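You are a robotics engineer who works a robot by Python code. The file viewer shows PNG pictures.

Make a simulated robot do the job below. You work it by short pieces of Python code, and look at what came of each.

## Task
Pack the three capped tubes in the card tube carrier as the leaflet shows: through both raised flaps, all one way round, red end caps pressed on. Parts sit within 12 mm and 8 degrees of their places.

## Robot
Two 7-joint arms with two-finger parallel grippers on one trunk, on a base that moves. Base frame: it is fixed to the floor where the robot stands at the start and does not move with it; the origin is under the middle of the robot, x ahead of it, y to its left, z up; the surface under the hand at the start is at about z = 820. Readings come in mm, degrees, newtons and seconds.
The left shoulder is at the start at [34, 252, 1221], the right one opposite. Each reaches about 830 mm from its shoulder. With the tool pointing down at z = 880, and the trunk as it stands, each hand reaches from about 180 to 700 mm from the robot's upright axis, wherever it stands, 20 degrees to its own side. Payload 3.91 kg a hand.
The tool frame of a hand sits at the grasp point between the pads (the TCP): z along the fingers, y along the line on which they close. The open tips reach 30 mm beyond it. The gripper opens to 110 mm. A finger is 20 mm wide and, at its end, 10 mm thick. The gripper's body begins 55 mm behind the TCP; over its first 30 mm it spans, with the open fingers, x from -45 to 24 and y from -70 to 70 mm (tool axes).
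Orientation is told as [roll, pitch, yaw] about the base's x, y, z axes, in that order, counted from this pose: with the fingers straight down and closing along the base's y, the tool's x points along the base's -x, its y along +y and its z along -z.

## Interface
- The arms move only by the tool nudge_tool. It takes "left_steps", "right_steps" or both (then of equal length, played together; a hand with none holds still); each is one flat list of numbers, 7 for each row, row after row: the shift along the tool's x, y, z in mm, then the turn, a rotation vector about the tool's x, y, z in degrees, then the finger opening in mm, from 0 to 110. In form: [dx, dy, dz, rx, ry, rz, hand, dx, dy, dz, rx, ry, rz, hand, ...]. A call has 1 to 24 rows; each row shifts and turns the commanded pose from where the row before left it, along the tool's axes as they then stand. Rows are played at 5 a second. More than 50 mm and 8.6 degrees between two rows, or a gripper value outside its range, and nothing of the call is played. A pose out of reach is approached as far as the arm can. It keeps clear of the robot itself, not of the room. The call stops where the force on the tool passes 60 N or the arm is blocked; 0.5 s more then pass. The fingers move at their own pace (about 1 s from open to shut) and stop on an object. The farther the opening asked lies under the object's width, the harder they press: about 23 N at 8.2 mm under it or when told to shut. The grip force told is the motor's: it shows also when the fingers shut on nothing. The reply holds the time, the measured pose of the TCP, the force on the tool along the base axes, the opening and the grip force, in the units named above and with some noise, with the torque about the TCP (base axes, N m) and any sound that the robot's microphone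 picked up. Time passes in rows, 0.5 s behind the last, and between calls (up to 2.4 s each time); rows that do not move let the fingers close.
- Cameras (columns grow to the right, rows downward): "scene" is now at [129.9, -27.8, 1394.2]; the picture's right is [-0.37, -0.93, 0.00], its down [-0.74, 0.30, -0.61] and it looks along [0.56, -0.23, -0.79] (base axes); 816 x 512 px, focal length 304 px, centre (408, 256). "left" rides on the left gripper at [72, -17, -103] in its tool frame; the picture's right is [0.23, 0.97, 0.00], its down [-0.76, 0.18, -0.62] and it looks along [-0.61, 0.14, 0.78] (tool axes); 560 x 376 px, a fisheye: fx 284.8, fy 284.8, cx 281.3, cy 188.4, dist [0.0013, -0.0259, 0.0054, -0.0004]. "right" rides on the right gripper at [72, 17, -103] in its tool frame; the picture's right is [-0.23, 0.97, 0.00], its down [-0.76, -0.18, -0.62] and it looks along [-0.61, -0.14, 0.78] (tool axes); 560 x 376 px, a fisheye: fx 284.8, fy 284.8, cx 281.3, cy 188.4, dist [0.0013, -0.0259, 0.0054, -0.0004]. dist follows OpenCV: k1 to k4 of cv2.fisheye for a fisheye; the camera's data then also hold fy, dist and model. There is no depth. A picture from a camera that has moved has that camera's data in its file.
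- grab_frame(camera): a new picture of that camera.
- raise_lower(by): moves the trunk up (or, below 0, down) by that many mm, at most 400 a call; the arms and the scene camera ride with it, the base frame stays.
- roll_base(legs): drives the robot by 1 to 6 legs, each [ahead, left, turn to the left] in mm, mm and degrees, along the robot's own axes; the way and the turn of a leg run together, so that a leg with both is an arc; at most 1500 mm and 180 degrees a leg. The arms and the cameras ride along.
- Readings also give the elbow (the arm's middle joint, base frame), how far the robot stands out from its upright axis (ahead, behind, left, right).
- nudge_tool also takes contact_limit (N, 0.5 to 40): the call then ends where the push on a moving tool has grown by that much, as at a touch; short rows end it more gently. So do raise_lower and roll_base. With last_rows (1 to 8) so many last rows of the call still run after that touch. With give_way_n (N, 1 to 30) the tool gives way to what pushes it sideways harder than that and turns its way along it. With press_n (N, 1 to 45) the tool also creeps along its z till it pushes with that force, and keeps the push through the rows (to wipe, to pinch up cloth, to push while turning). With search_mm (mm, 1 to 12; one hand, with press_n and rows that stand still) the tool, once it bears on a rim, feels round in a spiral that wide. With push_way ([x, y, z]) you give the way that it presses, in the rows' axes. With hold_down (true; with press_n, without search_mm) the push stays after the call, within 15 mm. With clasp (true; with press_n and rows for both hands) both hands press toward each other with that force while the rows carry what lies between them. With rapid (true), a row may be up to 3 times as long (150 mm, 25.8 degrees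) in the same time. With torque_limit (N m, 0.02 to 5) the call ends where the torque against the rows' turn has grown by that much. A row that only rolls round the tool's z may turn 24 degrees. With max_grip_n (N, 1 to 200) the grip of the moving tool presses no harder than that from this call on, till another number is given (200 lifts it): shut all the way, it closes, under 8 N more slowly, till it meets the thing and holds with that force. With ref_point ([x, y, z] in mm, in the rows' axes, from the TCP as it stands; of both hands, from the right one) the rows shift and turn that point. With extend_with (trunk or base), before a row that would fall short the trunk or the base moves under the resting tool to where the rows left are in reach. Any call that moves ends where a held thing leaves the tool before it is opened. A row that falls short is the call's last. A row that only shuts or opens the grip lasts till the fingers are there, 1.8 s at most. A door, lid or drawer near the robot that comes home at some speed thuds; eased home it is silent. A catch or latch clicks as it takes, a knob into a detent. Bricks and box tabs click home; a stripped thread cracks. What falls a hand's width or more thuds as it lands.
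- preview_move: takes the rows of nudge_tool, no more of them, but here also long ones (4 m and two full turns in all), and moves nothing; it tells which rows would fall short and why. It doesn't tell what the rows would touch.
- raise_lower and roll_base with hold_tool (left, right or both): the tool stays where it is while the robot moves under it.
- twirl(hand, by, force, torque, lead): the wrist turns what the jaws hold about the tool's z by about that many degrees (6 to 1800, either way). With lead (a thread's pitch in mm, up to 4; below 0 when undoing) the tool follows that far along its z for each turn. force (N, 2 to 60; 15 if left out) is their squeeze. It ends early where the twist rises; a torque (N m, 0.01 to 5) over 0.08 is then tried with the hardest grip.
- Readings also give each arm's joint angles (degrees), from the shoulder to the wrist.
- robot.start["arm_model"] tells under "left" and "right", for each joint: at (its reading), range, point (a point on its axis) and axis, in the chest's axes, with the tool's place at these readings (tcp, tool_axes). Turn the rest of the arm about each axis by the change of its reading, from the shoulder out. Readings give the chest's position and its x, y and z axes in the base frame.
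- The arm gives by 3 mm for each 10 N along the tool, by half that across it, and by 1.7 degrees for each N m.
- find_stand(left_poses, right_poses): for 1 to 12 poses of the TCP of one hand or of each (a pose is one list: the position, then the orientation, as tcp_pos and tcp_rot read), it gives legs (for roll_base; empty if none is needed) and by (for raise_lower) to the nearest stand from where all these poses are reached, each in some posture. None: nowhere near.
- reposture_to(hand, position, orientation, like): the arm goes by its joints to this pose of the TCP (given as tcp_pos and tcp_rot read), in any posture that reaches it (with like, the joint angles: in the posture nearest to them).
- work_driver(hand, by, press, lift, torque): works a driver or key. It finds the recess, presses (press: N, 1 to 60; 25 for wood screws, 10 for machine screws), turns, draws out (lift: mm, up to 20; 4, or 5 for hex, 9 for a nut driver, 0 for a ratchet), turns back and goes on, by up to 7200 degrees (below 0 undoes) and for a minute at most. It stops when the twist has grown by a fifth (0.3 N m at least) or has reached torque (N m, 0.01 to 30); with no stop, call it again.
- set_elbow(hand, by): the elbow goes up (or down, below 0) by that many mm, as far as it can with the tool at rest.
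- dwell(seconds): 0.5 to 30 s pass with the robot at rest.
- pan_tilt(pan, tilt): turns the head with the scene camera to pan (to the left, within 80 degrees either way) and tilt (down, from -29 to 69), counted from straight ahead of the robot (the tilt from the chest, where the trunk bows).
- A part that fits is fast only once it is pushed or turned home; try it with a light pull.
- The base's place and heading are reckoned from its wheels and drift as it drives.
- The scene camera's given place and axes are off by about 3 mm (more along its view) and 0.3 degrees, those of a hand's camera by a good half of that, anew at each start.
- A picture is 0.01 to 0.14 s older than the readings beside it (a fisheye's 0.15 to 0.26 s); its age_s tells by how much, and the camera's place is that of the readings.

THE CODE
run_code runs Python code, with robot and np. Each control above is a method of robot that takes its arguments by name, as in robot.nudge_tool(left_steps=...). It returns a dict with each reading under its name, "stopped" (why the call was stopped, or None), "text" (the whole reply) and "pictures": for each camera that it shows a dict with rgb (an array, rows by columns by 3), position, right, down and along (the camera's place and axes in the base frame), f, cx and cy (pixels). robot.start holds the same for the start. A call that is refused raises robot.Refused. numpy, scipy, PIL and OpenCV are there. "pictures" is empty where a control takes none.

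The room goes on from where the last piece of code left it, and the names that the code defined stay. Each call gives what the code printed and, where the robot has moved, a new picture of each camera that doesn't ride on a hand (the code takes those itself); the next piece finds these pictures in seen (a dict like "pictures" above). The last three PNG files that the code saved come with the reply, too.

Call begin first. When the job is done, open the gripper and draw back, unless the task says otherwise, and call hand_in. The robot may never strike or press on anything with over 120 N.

Request:
begin()

```text
The code runs in /workdir/runs/start0.
t: 0.0
left_tcp_pos: [431.4, 9.5, 1106.2]
left_tcp_rot: [0.0, 0.0, -0.1]
left_wrist_force: [1.1, -0.3, 1.0]
left_ft_torque: [0.04, 0.02, 0.0]
left_grip_width: 110.2
left_grip_force: 0.1
left_joint angles: [117.4, 14.8, -90.7, 96.2, 101.0, -91.0, 81.4]
left_elbow: [354.9, 309.6, 1283.7]
right_tcp_pos: [345.6, -260.4, 1124.3]
right_tcp_rot: [-0.1, -0.2, 0.0]
right_wrist_force: [0.5, 0.2, -0.8]
right_ft_torque: [0.01, -0.02, 0.01]
right_grip_width: 110.0
right_grip_force: 0.0
right_joint angles: [-11.0, 132.3, 34.4, 130.2, 119.6, -67.1, 56.5]
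right_elbow: [166.8, -484.6, 1422.9]
trunk travel left (down, up): [-475.0, 39.0]
robot x, y, heading: [1.3, -0.1, 0.1]
stands out: [477.0, 280.0, 363.0, 564.0]
chest position: [13.2, -0.0, 1227.3]
chest axes: [[0.9605, 0.0, -0.2781], [0.0, 1.0, 0.0], [0.2781, 0.0, 0.9605]]
head pan, tilt: [-21.9, 52.5]
at 0 s; pictures: scene
```

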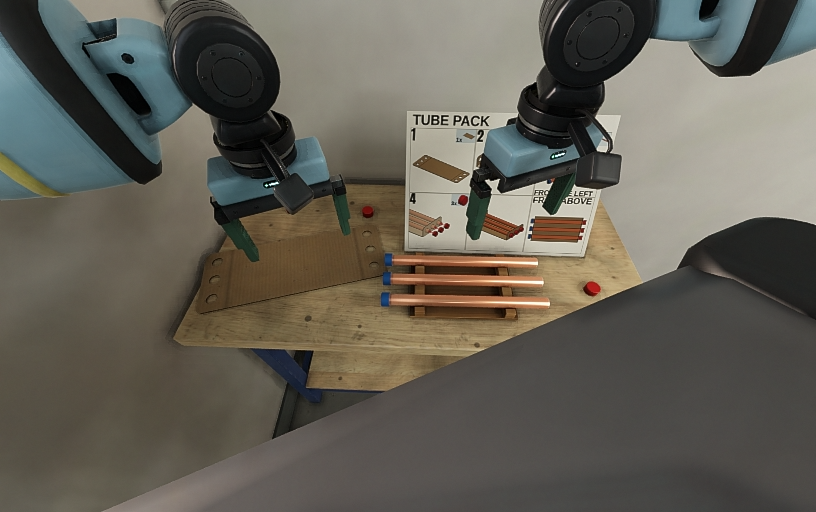

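```python
import numpy as np, cv2, time
from PIL import Image
print(robot.start.keys())
print(robot.start['arm_model'])
def save(p,name,scale=1,crop=None):
    a=p['rgb'] if isinstance(p,dict) else p
    if crop is not None:
        x0,y0,x1,y1=crop; a=a[y0:y1,x0:x1]
    if scale!=1: a=cv2.resize(a,None,fx=scale,fy=scale,interpolation=cv2.INTER_CUBIC)
    Image.fromarray(a).save(name)
r=robot.grab_frame(camera='left'); print(r.keys()); print(r['text'])
L=r['pictures']['left']; print({k:v for k,v in L.items() if k!='rgb'})
R=robot.grab_frame(camera='right')['pictures']['right']
S=robot.start['pictures']['scene']
save(L,'l.png',2);save(R,'r.png',2);save(S,'s.png',3,(160,90,660,370))
```

```text
dict_keys(['stopped', 'text', 't', 'left_tcp_pos', 'left_tcp_rot', 'left_wrist_force', 'left_ft_torque', 'left_grip_width', 'left_grip_force', 'left_joint angles', 'left_elbow', 'right_tcp_pos', 'right_tcp_rot', 'right_wrist_force', 'right_ft_torque', 'right_grip_width', 'right_grip_force', 'right_joint angles', 'right_elbow', 'trunk travel left (down, up)', 'robot x, y, heading', 'stands out', 'chest position', 'chest axes', 'head pan, tilt', 'pictures', 'arm_model'])
{'left': {'at': [117.37, 14.83, -90.69, 96.17, 101.01, -91.01, 81.37], 'range': [[-66.0, 170.0], [-23.0, 147.0], [-147.0, 147.0], [2.0, 144.0], [-164.0, 164.0], [-115.0, 115.0], [-172.0, 172.0]], 'point': [[20.0, 182.0, 0.0], [20.0, 252.0, 0.0], [105.7, 277.5, 44.4], [312.7, 308.2, 151.1], [352.7, 215.5, 170.5], [381.8, 9.0, 182.7], [397.1, 9.0, 129.9]], 'axis': [[0.0, -1.0, 0.0], [-0.4597, 0.0, 0.8881], [-0.8585, -0.2559, -0.4444], [0.4569, 0.0116, -0.8894], [-0.1392, 0.9885, -0.0586], [-0.9496, -0.15, -0.2751], [-0.2783, -0.0001, 0.9605]], 'slides': [False, False, False, False, False, False, False], 'tcp': [434.7,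 9.0, 0.2], 'tool_axes': [[-0.9605, 0.0, -0.2783], [0.0, 1.0, 0.0001], [0.2783, 0.0001, -0.9605]]}, 'right': {'at': [-10.99, 132.33, 34.44, 130.15, 119.58, -67.06, 56.52], 'range': [[-66.0, 170.0], [-23.0, 147.0], [-147.0, 147.0], [2.0, 144.0], [-164.0, 164.0], [-115.0, 115.0], [-172.0, 172.0]], 'point': [[20.0, -182.0, 0.0], [20.0, -252.0, 0.0], [32.8, -325.8, 66.0], [89.4, -486.6, 227.6], [168.2, -420.7, 224.8], [292.9, -260.3, 176.2], [308.3, -260.4, 123.4]], 'axis': [[0.0, -1.0, 0.0], [-0.9817, 0.0, 0.1906], [0.1283, -0.7393, 0.661], [-0.439, 0.5554, 0.7063], [0.597, 0.7678, -0.2327], [0.8007, -0.552, 0.2328], [0.279, -0.0003, -0.9603]], 'slides': [False, False, False, False, False, False, False], 'tcp': [345.9, -260.4, -6.3], 'tool_axes': [[-0.9603, 0.0004, -0.279], [0.0004, 1.0, -0.0002], [0.279, -0.0003, -0.9603]]}}
dict_keys(['stopped', 'text', 'taken', 'pictures'])
taken
{'position': array([ 358.7,   -6.6, 1210. ]), 'right': array([-0.2276,  0.9738,  0.001 ]), 'down': array([0.7624, 0.1776, 0.6222]), 'along': array([ 0.6057,  0.1423, -0.7829]), 'f': 284.8, 'cx': 281.3, 'cy': 188.4, 'fy': 284.8, 'dist': array([ 0.0013, -0.0259,  0.0054, -0.0004]), 'model': 'fisheye', 'age_s': 0.223}
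at 0 s; pictures: l.png, r.png, s.png
```

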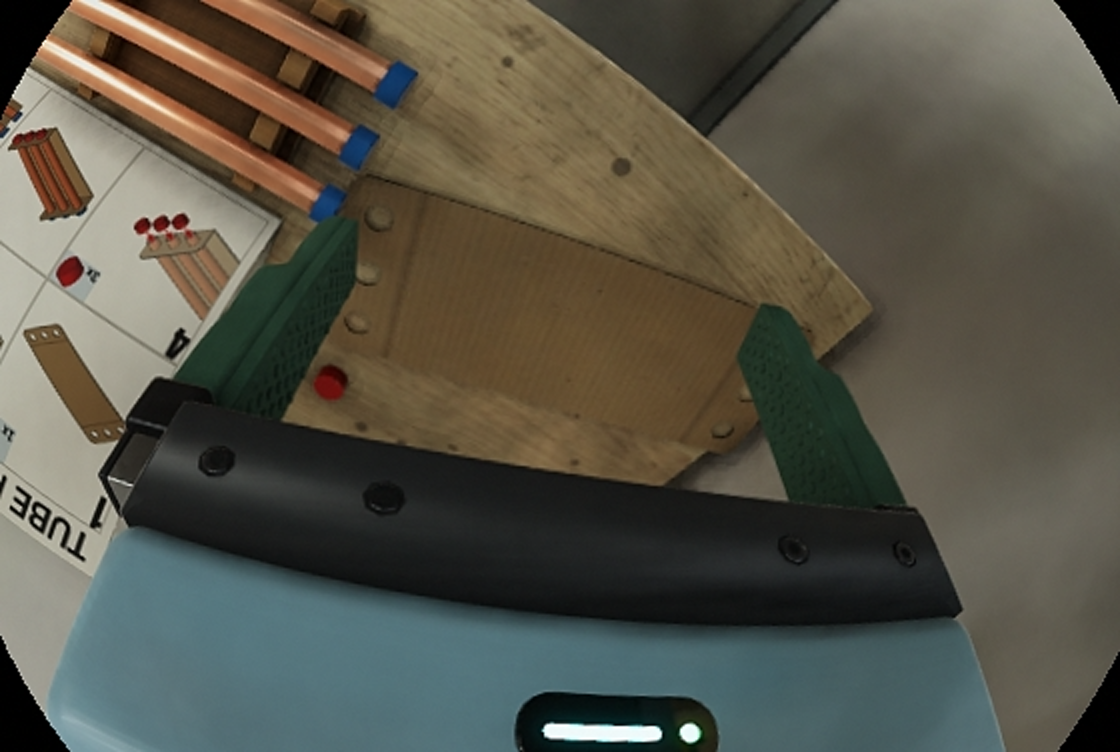

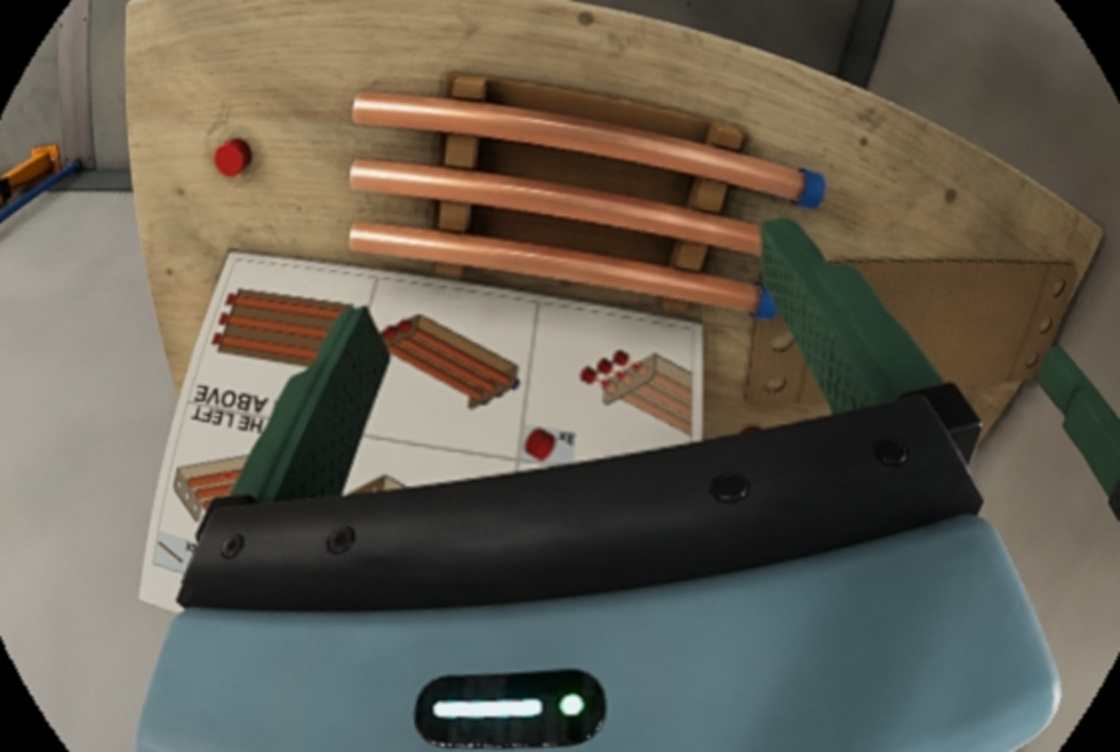

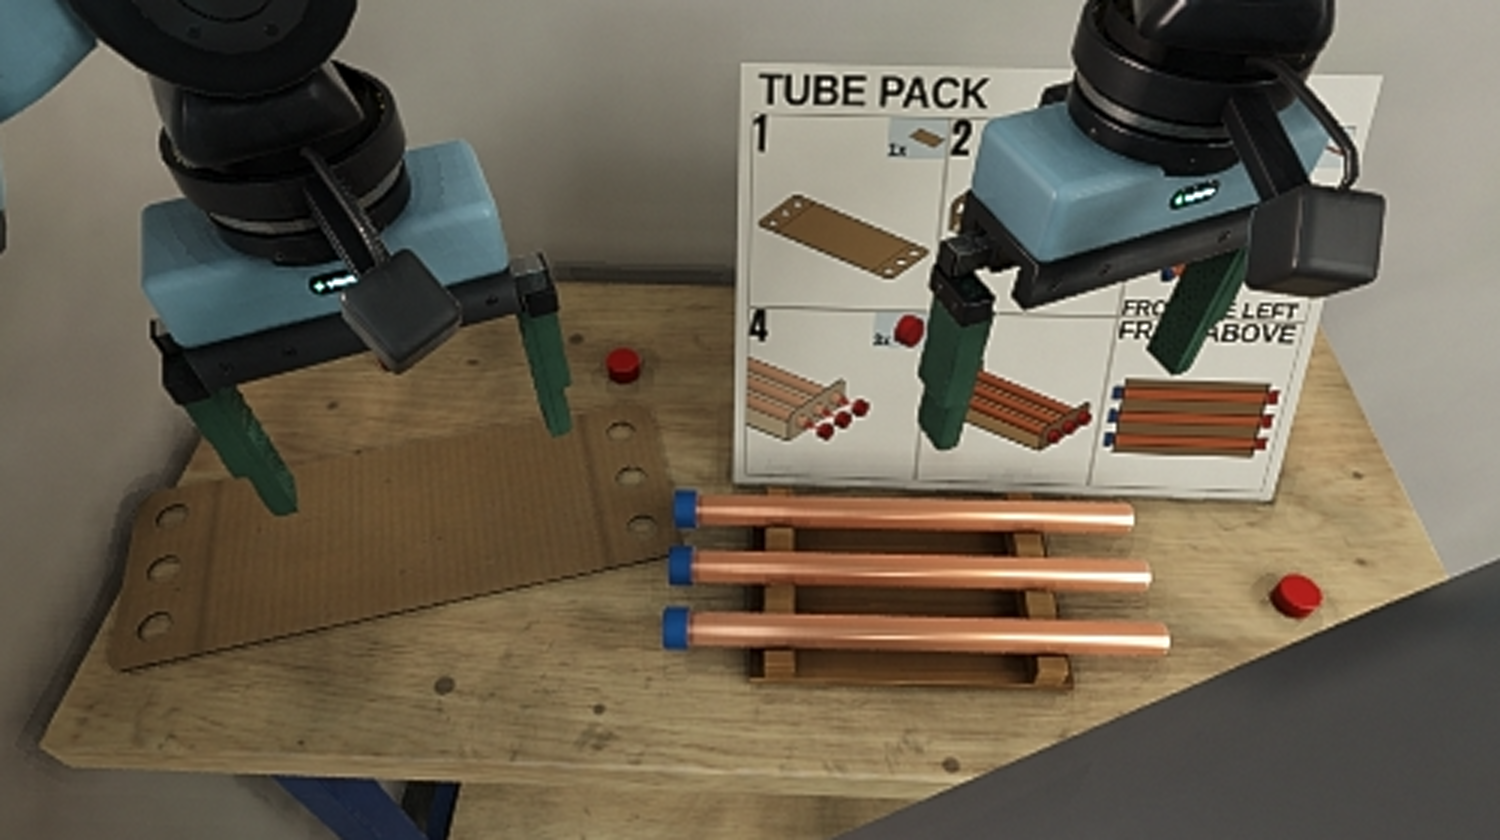

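```python
from scipy.spatial.transform import Rotation as Rot
np.set_printoptions(precision=1,suppress=True,linewidth=160)
R0=np.diag([-1.,1,-1])
def rpy2R(rpy): return Rot.from_euler('xyz',rpy,degrees=True).as_matrix()@R0
def R2rpy(R): return Rot.from_matrix(R@R0).as_euler('xyz',degrees=True)
ST={'last':robot.start}
GR={'left':110.,'right':110.}
def upd(r):
    if 'left_tcp_pos' in r: ST['last']=r
    return r
def pose(h):
    r=ST['last']; return np.array(r[h+'_tcp_pos'],float),rpy2R(r[h+'_tcp_rot'])
def rows_between(p0,Ra,p1,Rb,g,step=40,rstep=7.5,n=None):
    rv=Rot.from_matrix(Ra.T@Rb).as_rotvec()
    if n is None: n=max(1,int(np.ceil(max(np.linalg.norm(p1-p0)/step,np.degrees(np.linalg.norm(rv))/rstep))))
    rows=[];Rc=Ra.copy()
    for i in range(n):
        d=Rc.T@((p1-p0)/n)
        rows.append(list(d)+list(np.degrees(rv/n))+[g])
        Rc=Rc@Rot.from_rotvec(rv/n).as_matrix()
    return rows
def flat(rows): return [float(x) for r in rows for x in r]
def brief(r,hs=('left','right')):
    s='t=%.1f stopped=%s'%(r['t'],r['stopped'])
    for h in hs:
        s+='\n %s pos %s rot %s F %s T %s w %.1f gf %.1f'%(h,r[h+'_tcp_pos'],r[h+'_tcp_rot'],r[h+'_wrist_force'],r[h+'_ft_torque'],r[h+'_grip_width'],r[h+'_grip_force'])
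    for l in r['text'].split('\n'):
        if any(k in l.lower() for k in ('sound','heard','short','click','thud')): s+='\n  >> '+l
    print(s)
def path_rows(h,wps,step=40,rstep=7.5):
    p,R=pose(h); rows=[]; g=GR[h]
    for w in wps:
        p1=p if w[0] is None else np.array(w[0],float)
        R1=R if len(w)<2 or w[1] is None else (np.array(w[1]) if np.ndim(w[1])==2 else rpy2R(w[1]))
        if len(w)>2 and w[2] is not None: g=w[2]
        rows+=rows_between(p,R,p1,R1,g,step,rstep); p,R=p1,R1
    return rows,g
def go(h,*wps,step=40,rstep=7.5,quiet=False,**kw):
    rows,g=path_rows(h,wps,step,rstep)
    for i in range(0,len(rows),24):
        r=upd(robot.nudge_tool(**{h+'_steps':flat(rows[i:i+24])},**kw))
        if r['stopped']: break
    GR[h]=g
    if not quiet: brief(r,(h,))
    return r
def prev(h,*wps):
    rows,g=path_rows(h,wps,step=150,rstep=25)
    r=robot.preview_move(**{h+'_steps':flat(rows)}); print(r['text']); return r
def cam(c): return robot.grab_frame(camera=c)['pictures'][c]
def ray(p,u,v):
    x=(u-p['cx'])/p['f']; y=(v-p['cy'])/p.get('fy',p['f'])
    if p.get('model')=='fisheye':
        td=np.hypot(x,y); k=p['dist']; t=td
        for _ in range(20):
            t=t-(t*(1+k[0]*t**2+k[1]*t**4+k[2]*t**6+k[3]*t**8)-td)/(1+3*k[0]*t**2+5*k[1]*t**4+7*k[2]*t**6+9*k[3]*t**8)
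        s=np.sin(t)/max(td,1e-9); d=np.array([x*s,y*s,np.cos(t)])
    else: d=np.array([x,y,1.])
    d=d[0]*np.array(p['right'])+d[1]*np.array(p['down'])+d[2]*np.array(p['along'])
    return d/np.linalg.norm(d)
def onz(p,u,v,z):
    d=ray(p,u,v);o=np.array(p['position']); return o+d*(z-o[2])/d[2]
def proj(p,X):
    X=np.atleast_2d(np.array(X,float))-p['position']
    c=np.stack([X@p['right'],X@p['down'],X@p['along']],1)
    if p.get('model')=='fisheye':
        rr=np.hypot(c[:,0],c[:,1]); t=np.arctan2(rr,c[:,2]);k=p['dist']
        td=t*(1+k[0]*t**2+k[1]*t**4+k[2]*t**6+k[3]*t**8); s=td/np.maximum(rr,1e-9)
        uv=np.stack([p['cx']+p['f']*c[:,0]*s,p['cy']+p['fy']*c[:,1]*s],1)
    else: uv=np.stack([p['cx']+p['f']*c[:,0]/c[:,2],p['cy']+p['f']*c[:,1]/c[:,2]],1)
    return uv
def tri(obs):
    A=np.zeros((3,3));b=np.zeros(3)
    for p,u,v in obs:
        d=ray(p,u,v);M=np.eye(3)-np.outer(d,d);A+=M;b+=M@p['position']
    X=np.linalg.solve(A,b)
    return X,[float(np.round(np.linalg.norm(proj(p,X)[0]-[u,v]),1)) for p,u,v in obs]
def ortho(p,o,ex,ey,w,h,s):
    # image with pixel (i,j) -> o+ex*i/s+ey*j/s
    I,J=np.meshgrid(np.arange(int(w*s))/s,np.arange(int(h*s))/s)
    X=np.array(o,float)+I.reshape(-1,1)*np.array(ex,float)+J.reshape(-1,1)*np.array(ey,float)
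    uv=proj(p,X).astype(np.float32).reshape(I.shape+(2,))
    return cv2.remap(p['rgb'],uv[...,0],uv[...,1],cv2.INTER_CUBIC)
def top(p,z,x0,x1,y0,y1,s=2,grid=50):
    # top view: up = +x, left = +y
    im=ortho(p,[x1,y1,z],[0,-1,0],[-1,0,0],y1-y0,x1-x0,s).copy()
    if grid:
        for x in range(int(np.ceil(x0/grid)*grid),int(x1)+1,grid):
            j=int((x1-x)*s); cv2.line(im,(0,j),(12,j),(255,255,0),1); cv2.putText(im,str(x),(14,j+4),0,0.4,(255,255,0),1)
            for y in range(int(np.ceil(y0/grid)*grid),int(y1)+1,grid):
                cv2.drawMarker(im,(int((y1-y)*s),j),(0,255,255),cv2.MARKER_CROSS,5,1)
        for y in range(int(np.ceil(y0/grid)*grid),int(y1)+1,grid):
            i=int((y1-y)*s); cv2.line(im,(i,0),(i,12),(255,255,0),1); cv2.putText(im,str(y),(i-12,24),0,0.4,(255,255,0),1)
    return im
for n,(u,v) in dict(cardNL=(199,313),cardNR=(386,275),cardFR=(377,224),cardFL=(207,255),tabNL=(174,340),tabNR=(640,283),leafL=(404,251),leafR=(585,257),cap1=(368,212),cap2=(592,289),t1b=(381,300),t1r=(550,302)).items():
    print(n,onz(S,u,v,820))
save(top(S,820,100,800,-650,350,1.4),'t.png')
```

```text
cardNL [562.5 267.  820. ]
cardNR [ 506.8 -125.8  820. ]
cardFR [ 665.6 -157.1  820. ]
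cardFL [720.8 251.5 820. ]
tabNL [517.5 311.7 820. ]
tabNR [ 274.9 -644.   820. ]
leafL [ 556.3 -189.3  820. ]
leafR [ 378.7 -581.4  820. ]
cap1 [ 716.5 -148.7  820. ]
cap2 [ 302.6 -533.6  820. ]
t1b [450.  -94.4 820. ]
t1r [ 310.6 -427.3  820. ]
at 0 s; pictures: t.png
```

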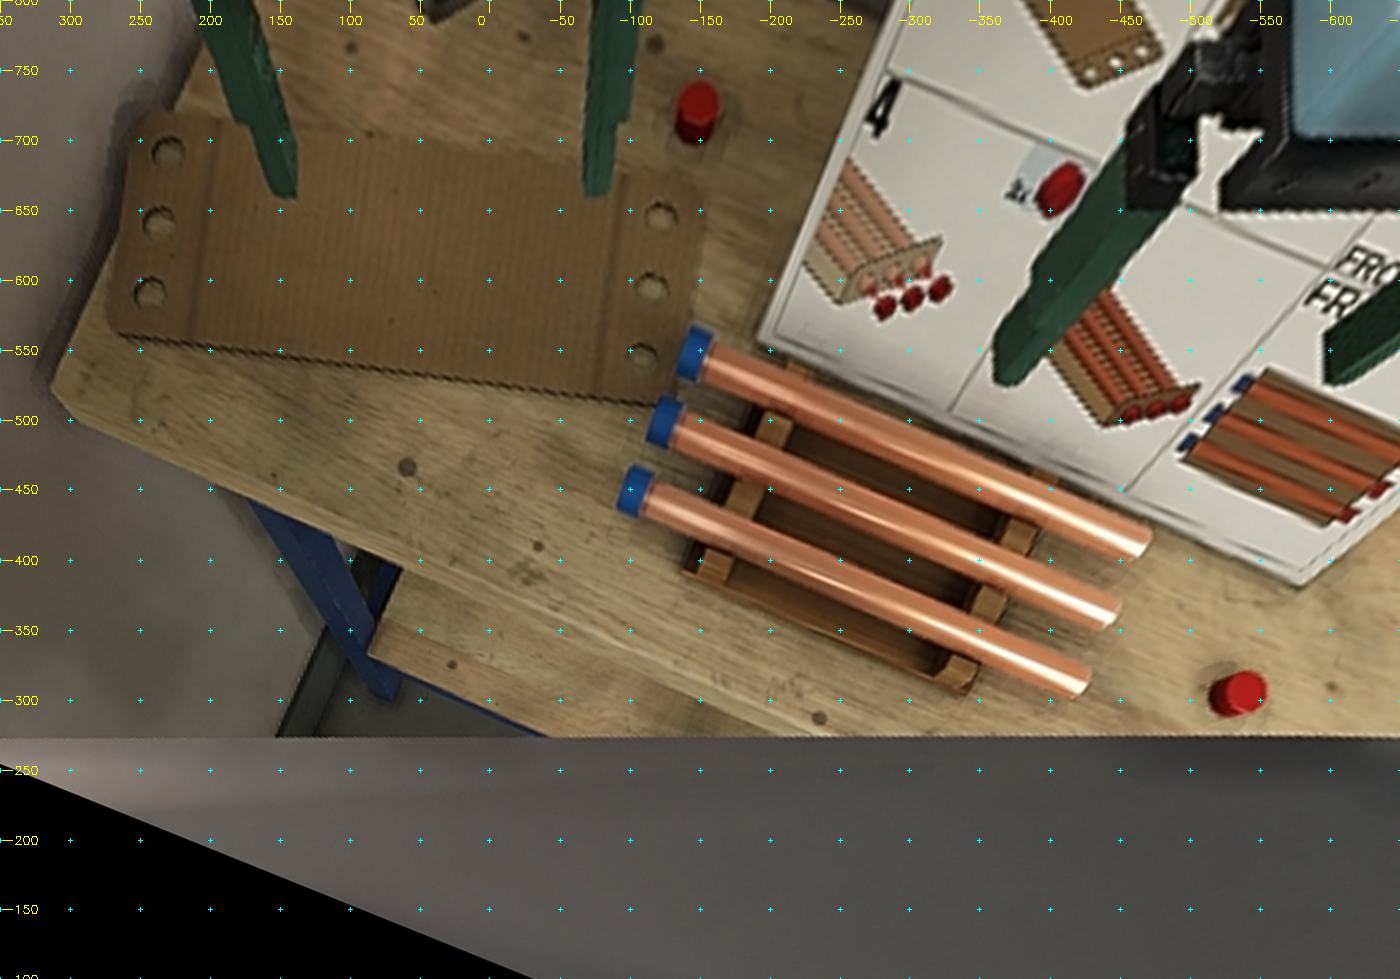

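```python
prev('right',([180,-480,1124],[0,0,-23]))
prev('left',([380,300,1106],[0,0,0]))
go('right',([180,-480,1124],[0,0,-23]))
go('left',([380,300,1106],[0,0,0]))
S=cam('scene'); save(S,'s.png',5,(390,95,640,270)); save(S,'s2.png',3,(160,130,660,370))
```

```text
every row is in reach
every row is in reach
t=3.3 stopped=None
 right pos [178.6, -480.5, 1123.8] rot [0.4, 0.1, -23.0] F [-0.9, -0.4, 0.5] T [-0.01, -0.02, 0.01] w 110.0 gf 0.0
t=4.1 stopped=stopped in row 2 (left hand): the arm was blocked (forearm on something outside); the commanded pose is now the measured one
 left pos [426.8, 18.8, 1106.0] rot [0.2, -0.3, -0.3] F [-0.3, 0.3, 0.8] T [-0.03, 0.04, 0.03] w 110.2 gf 0.0
at 4 s; pictures: scene, s.png, s2.png
```

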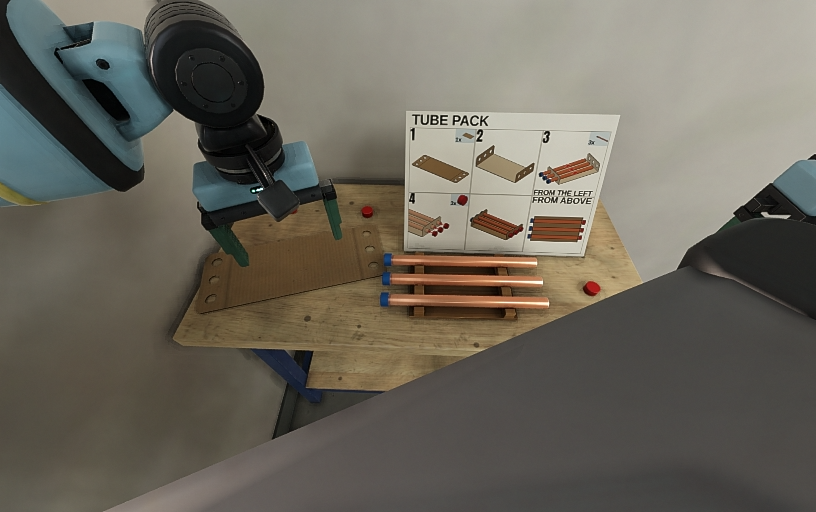

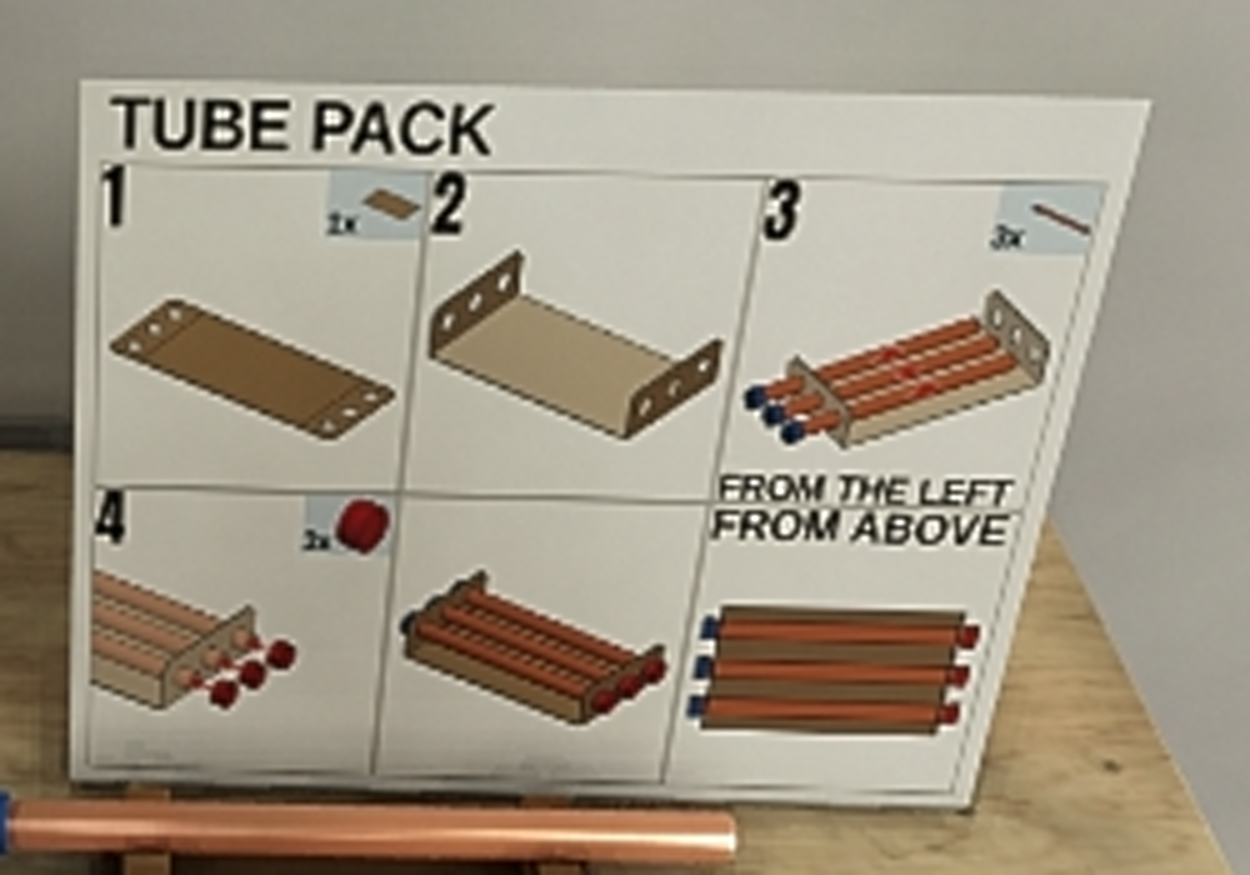

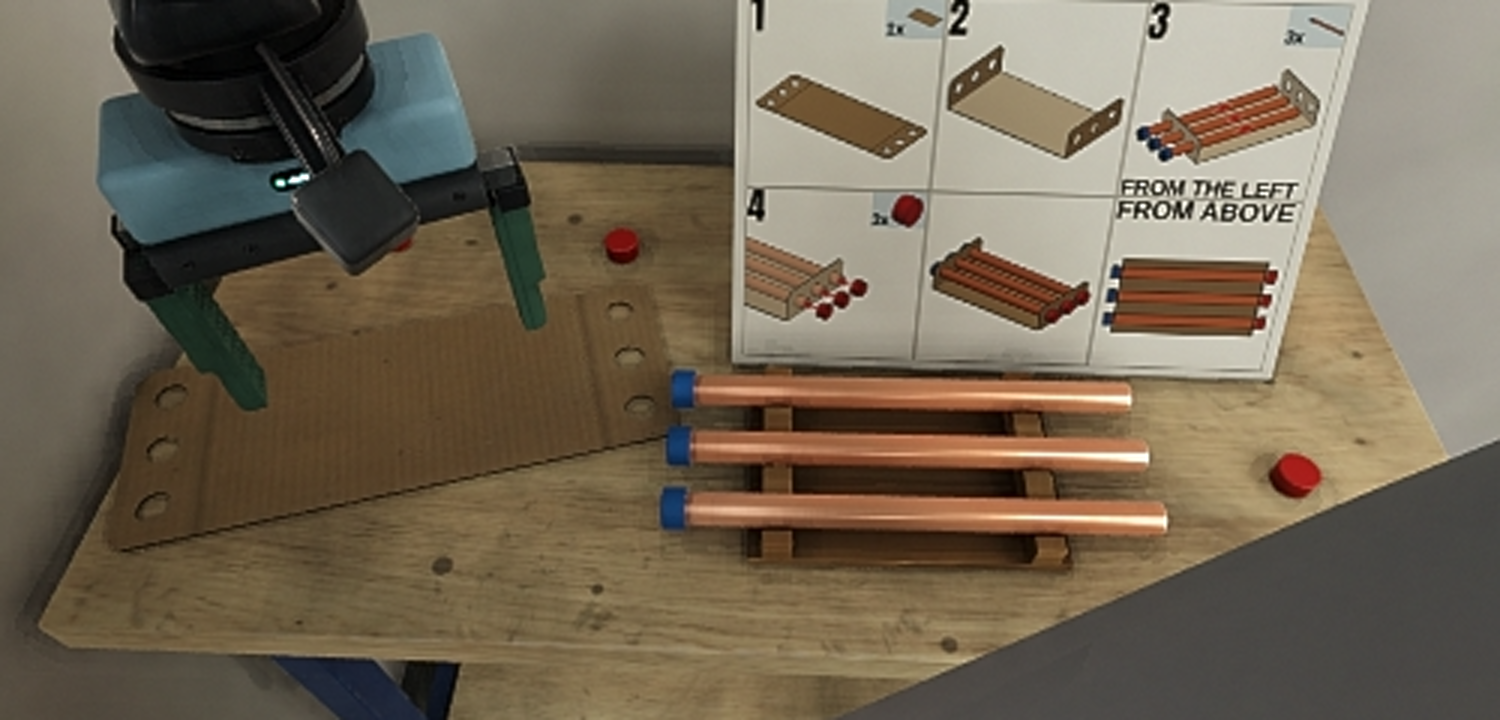

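```python
print(ST['last']['text'])
r=upd(robot.pan_tilt(pan=45,tilt=35)); A=cam('scene'); save(A,'a.png',1.5)
r=upd(robot.pan_tilt(pan=75,tilt=50)); B=cam('scene'); save(B,'b.png',1.5)
r=upd(robot.pan_tilt(pan=10,tilt=10)); C=cam('scene'); save(C,'c.png',1.5)
```

```text
t: 4.1
left_tcp_pos: [426.8, 18.8, 1106.0]
left_tcp_rot: [0.2, -0.3, -0.3]
left_wrist_force: [-0.3, 0.3, 0.8]
left_ft_torque: [-0.03, 0.04, 0.03]
left_grip_width: 110.2
left_grip_force: 0.0
left_joint angles: [117.4, 17.1, -90.5, 98.7, 100.8, -91.2, 81.5]
left_elbow: [355.2, 319.8, 1283.3]
right_tcp_pos: [177.8, -481.0, 1122.2]
right_tcp_rot: [0.4, 0.2, -22.9]
right_wrist_force: [0.5, 0.7, 0.3]
right_ft_torque: [0.0, 0.03, -0.03]
right_grip_width: 110.0
right_grip_force: 0.1
right_joint angles: [-52.1, 62.3, 97.3, 138.0, 104.0, -115.0, 45.7]
right_elbow: [-85.8, -563.4, 1175.6]
left joints allow a turn about the tool's z of: [250.0, -90.0]
the left forearm leant on something, up to 38 N
trunk travel left (down, up): [-475.0, 39.0]
robot x, y, heading: [1.2, -0.2, 0.1]
stands out: [473.0, 280.0, 374.0, 626.0]
chest position: [13.5, -1.6, 1225.6]
chest axes: [[0.9604, 0.0004, -0.2787], [0.0, 1.0, 0.0014], [0.2787, -0.0014, 0.9604]]
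head pan, tilt: [-21.9, 52.5]
stops so far: 1
stopped in row 2 (left hand): the arm was blocked (forearm on something outside); the commanded pose is now the measured one
at 9 s; pictures: scene, a.png, b.png, c.png
```

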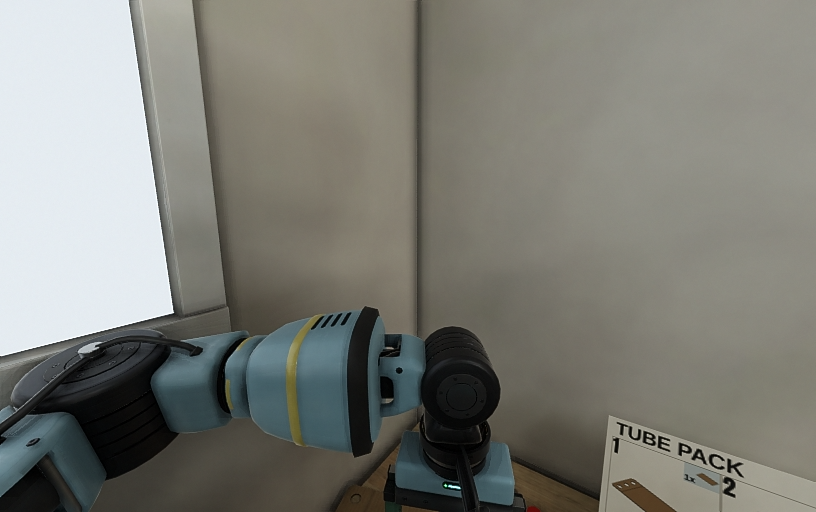

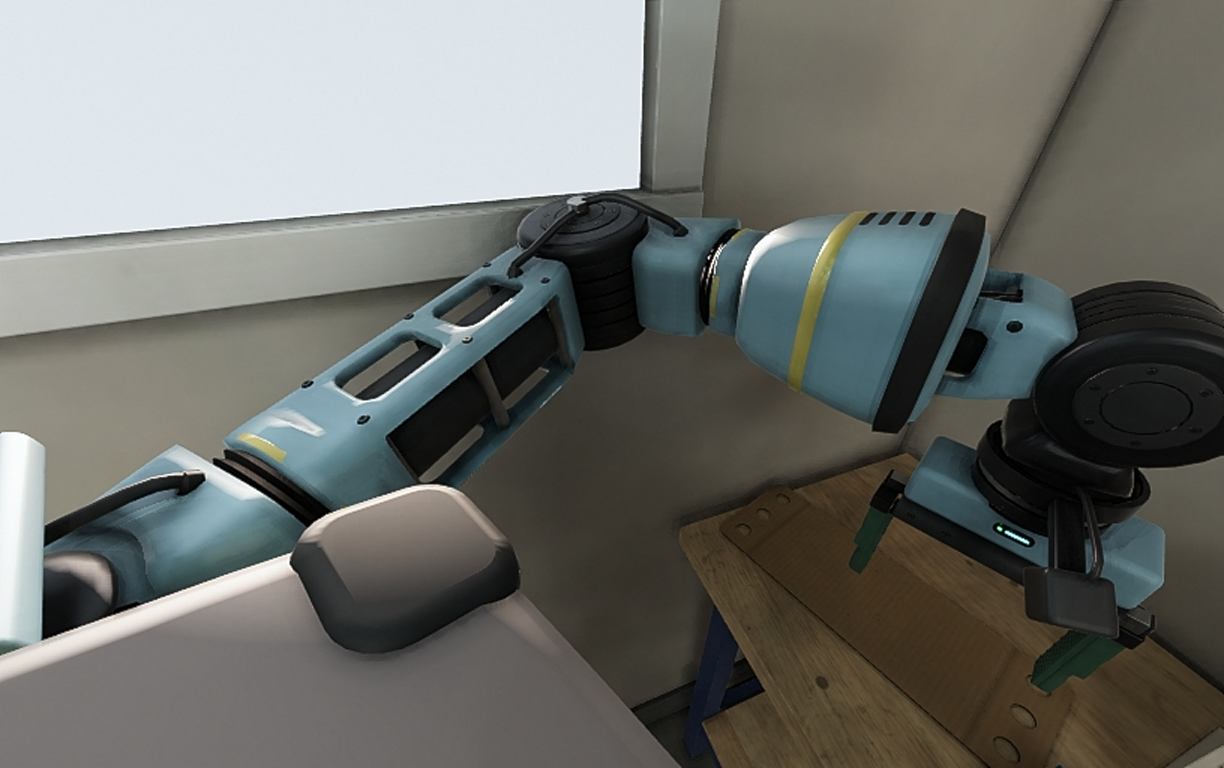

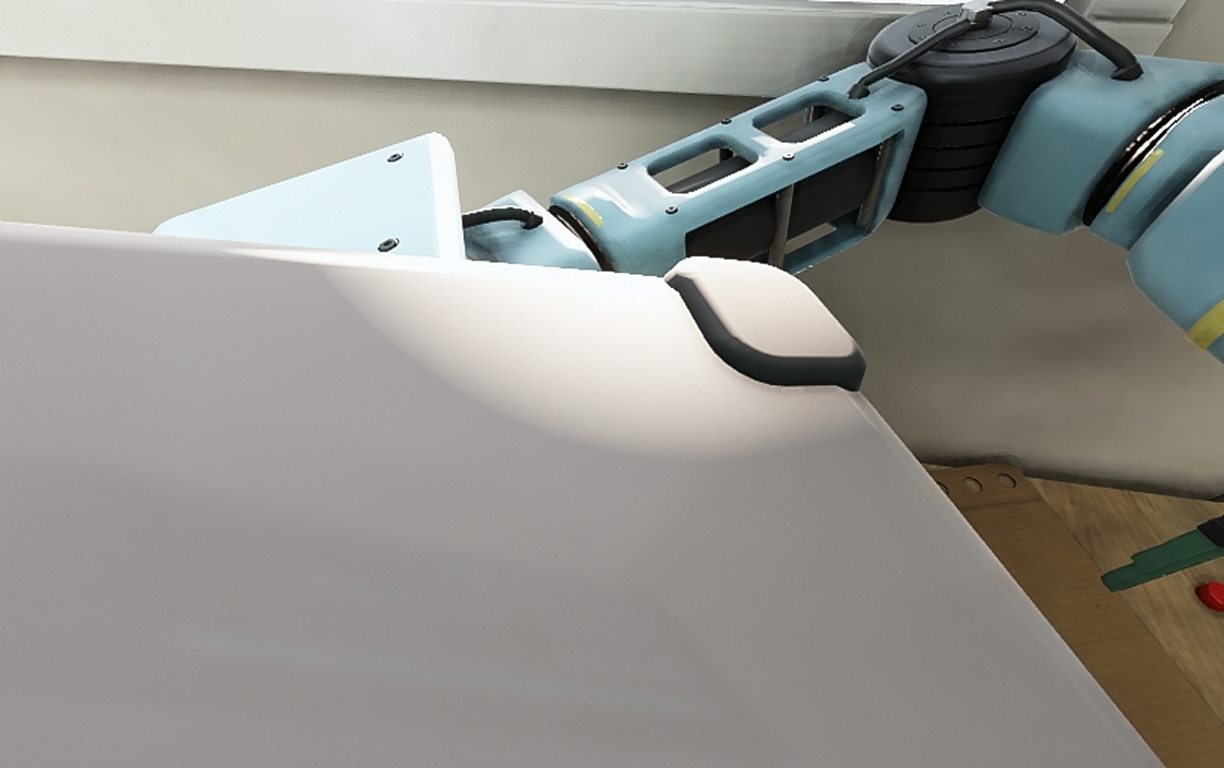

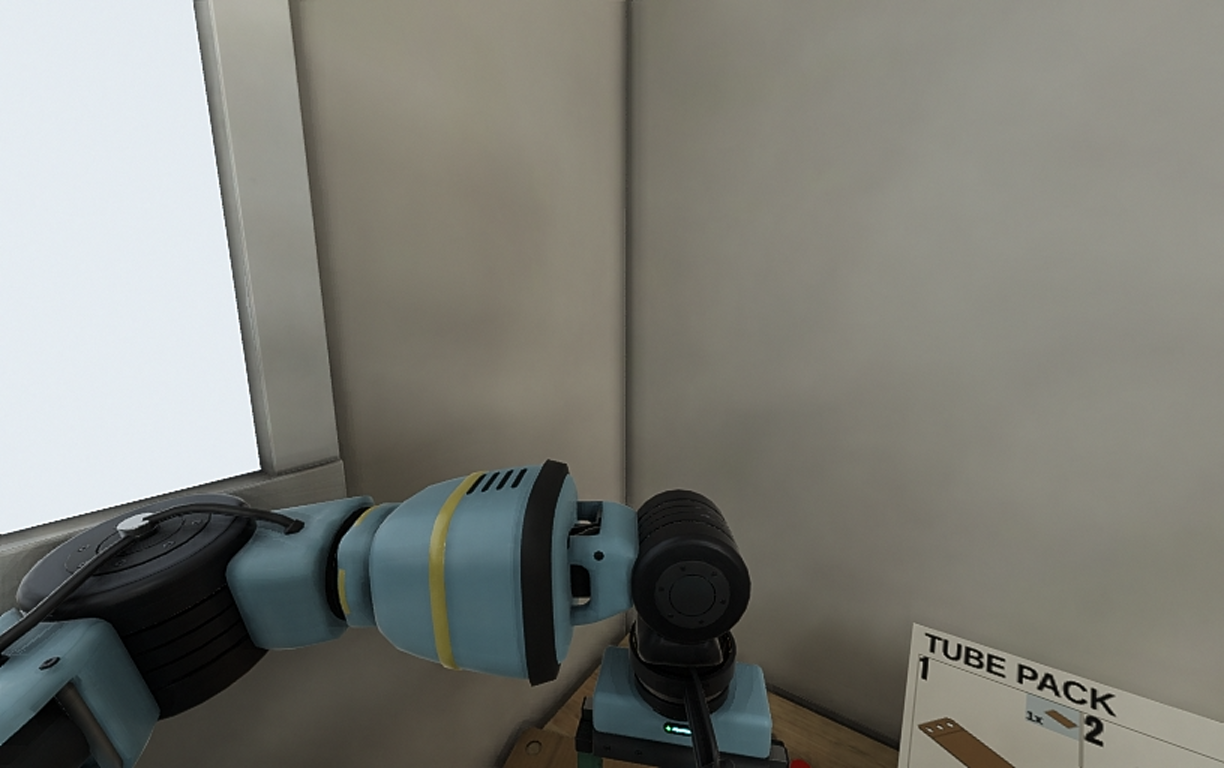

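```python
r=go('left',([425,-25,1106],[0,0,0]),step=15)
print(r['left_elbow'],r['stands out'],r['chest position'])
r=upd(robot.pan_tilt(pan=-70,tilt=25)); D=cam('scene'); save(D,'a.png',1.5)
r=upd(robot.pan_tilt(pan=20,tilt=45)); E=cam('scene'); save(E,'b.png',1.5)
```

```text
t=10.3 stopped=None
 left pos [428.1, -22.2, 1104.8] rot [0.1, 0.4, 0.0] F [0.2, 0.3, 0.5] T [-0.04, 0.0, 0.04] w 110.2 gf 0.1
[361.5, 274.2, 1282.2] [473.0, 280.0, 331.0, 625.0] [14.8, -0.4, 1226.2]
at 14 s; pictures: scene, a.png, b.png
```

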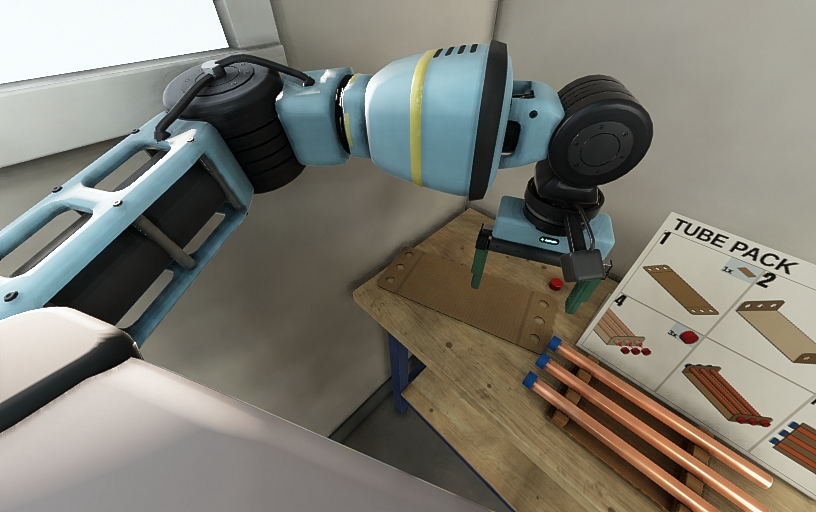

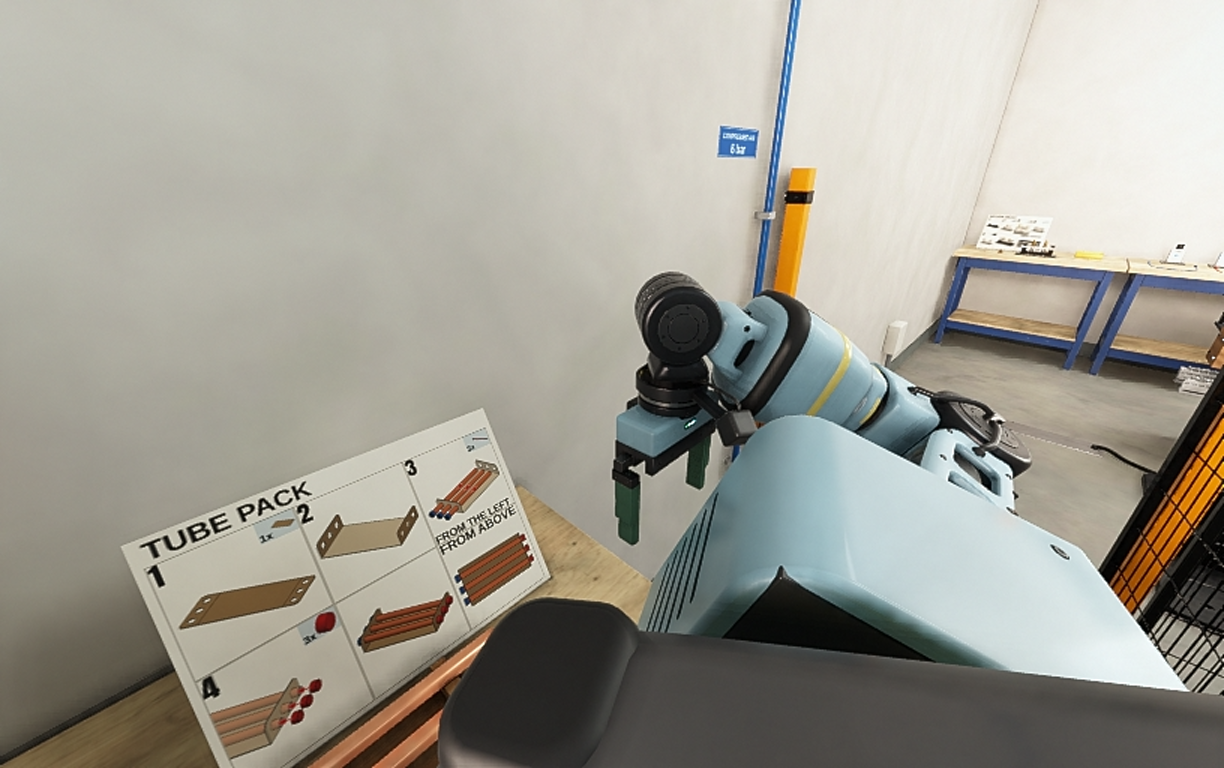

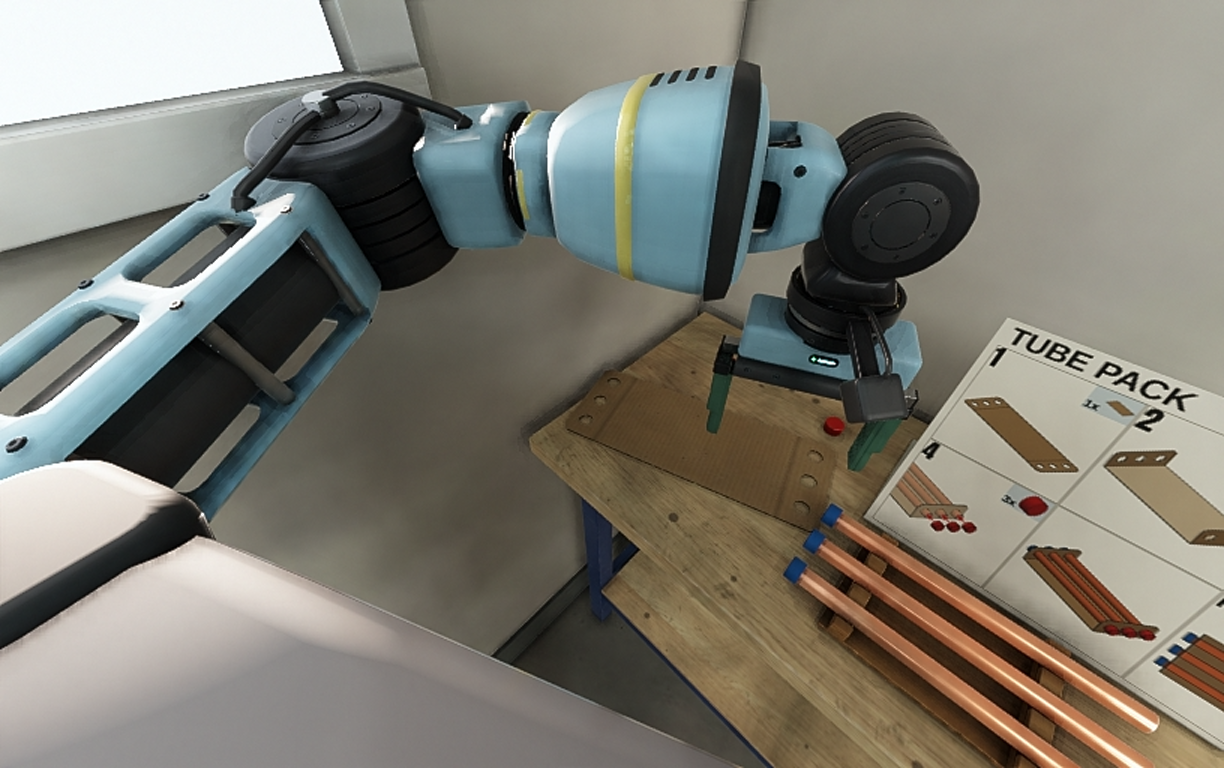

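```python
for n,(u,v,z) in dict(skirt1=(342,442,0),skirt2=(392,392,0),skirt_top1=(329,437,100),tNL=(353,293,820),tFL=(469,208,820),tF2=(615,281,820),tN2=(513,510,820),tN1=(356,300,820),leg=(402,413,0)).items():
    print(n,onz(E,u,v,z))
for n,(u,v,z) in dict(tFL=(340,183,820),tF=(404,185,820),tR1=(600,203,820),tR2=(641,282,820),tN1=(184,346,820),tN2=(460,356,820)).items():
    print('S',n,onz(S,u,v,820))
print(onz(D,348,325,820),onz(D,433,386,820))
r=upd(robot.pan_tilt(pan=-80,tilt=5)); D2=cam('scene'); save(D2,'a.png',1.5)
r=upd(robot.pan_tilt(pan=80,tilt=0)); D3=cam('scene'); save(D3,'b.png',1.5)
r=upd(robot.pan_tilt(pan=-5,tilt=50))
```

```text
skirt1 [363.  394.9   0. ]
skirt2 [615.9 279.3   0. ]
skirt_top1 [344.8 423.4 100. ]
tNL [521.2 309.7 820. ]
tFL [959.1 118.1 820. ]
tF2 [ 780.6 -290.6  820. ]
tN2 [ 239.7 -100.2  820. ]
tN1 [504.9 293.3 820. ]
leg [548.8 205.5   0. ]
S tFL [ 862. -110.  820.]
S tF [ 783.4 -279.9  820. ]
S tR1 [ 510.7 -750.7  820. ]
S tR2 [ 275.5 -648.1  820. ]
S tN1 [496.9 292.  820. ]
S tN2 [ 278.9 -195.7  820. ]
[ 543.7 -765.3  820. ] [ 221.2 -624.8  820. ]
at 21 s; pictures: scene, a.png, b.png
```

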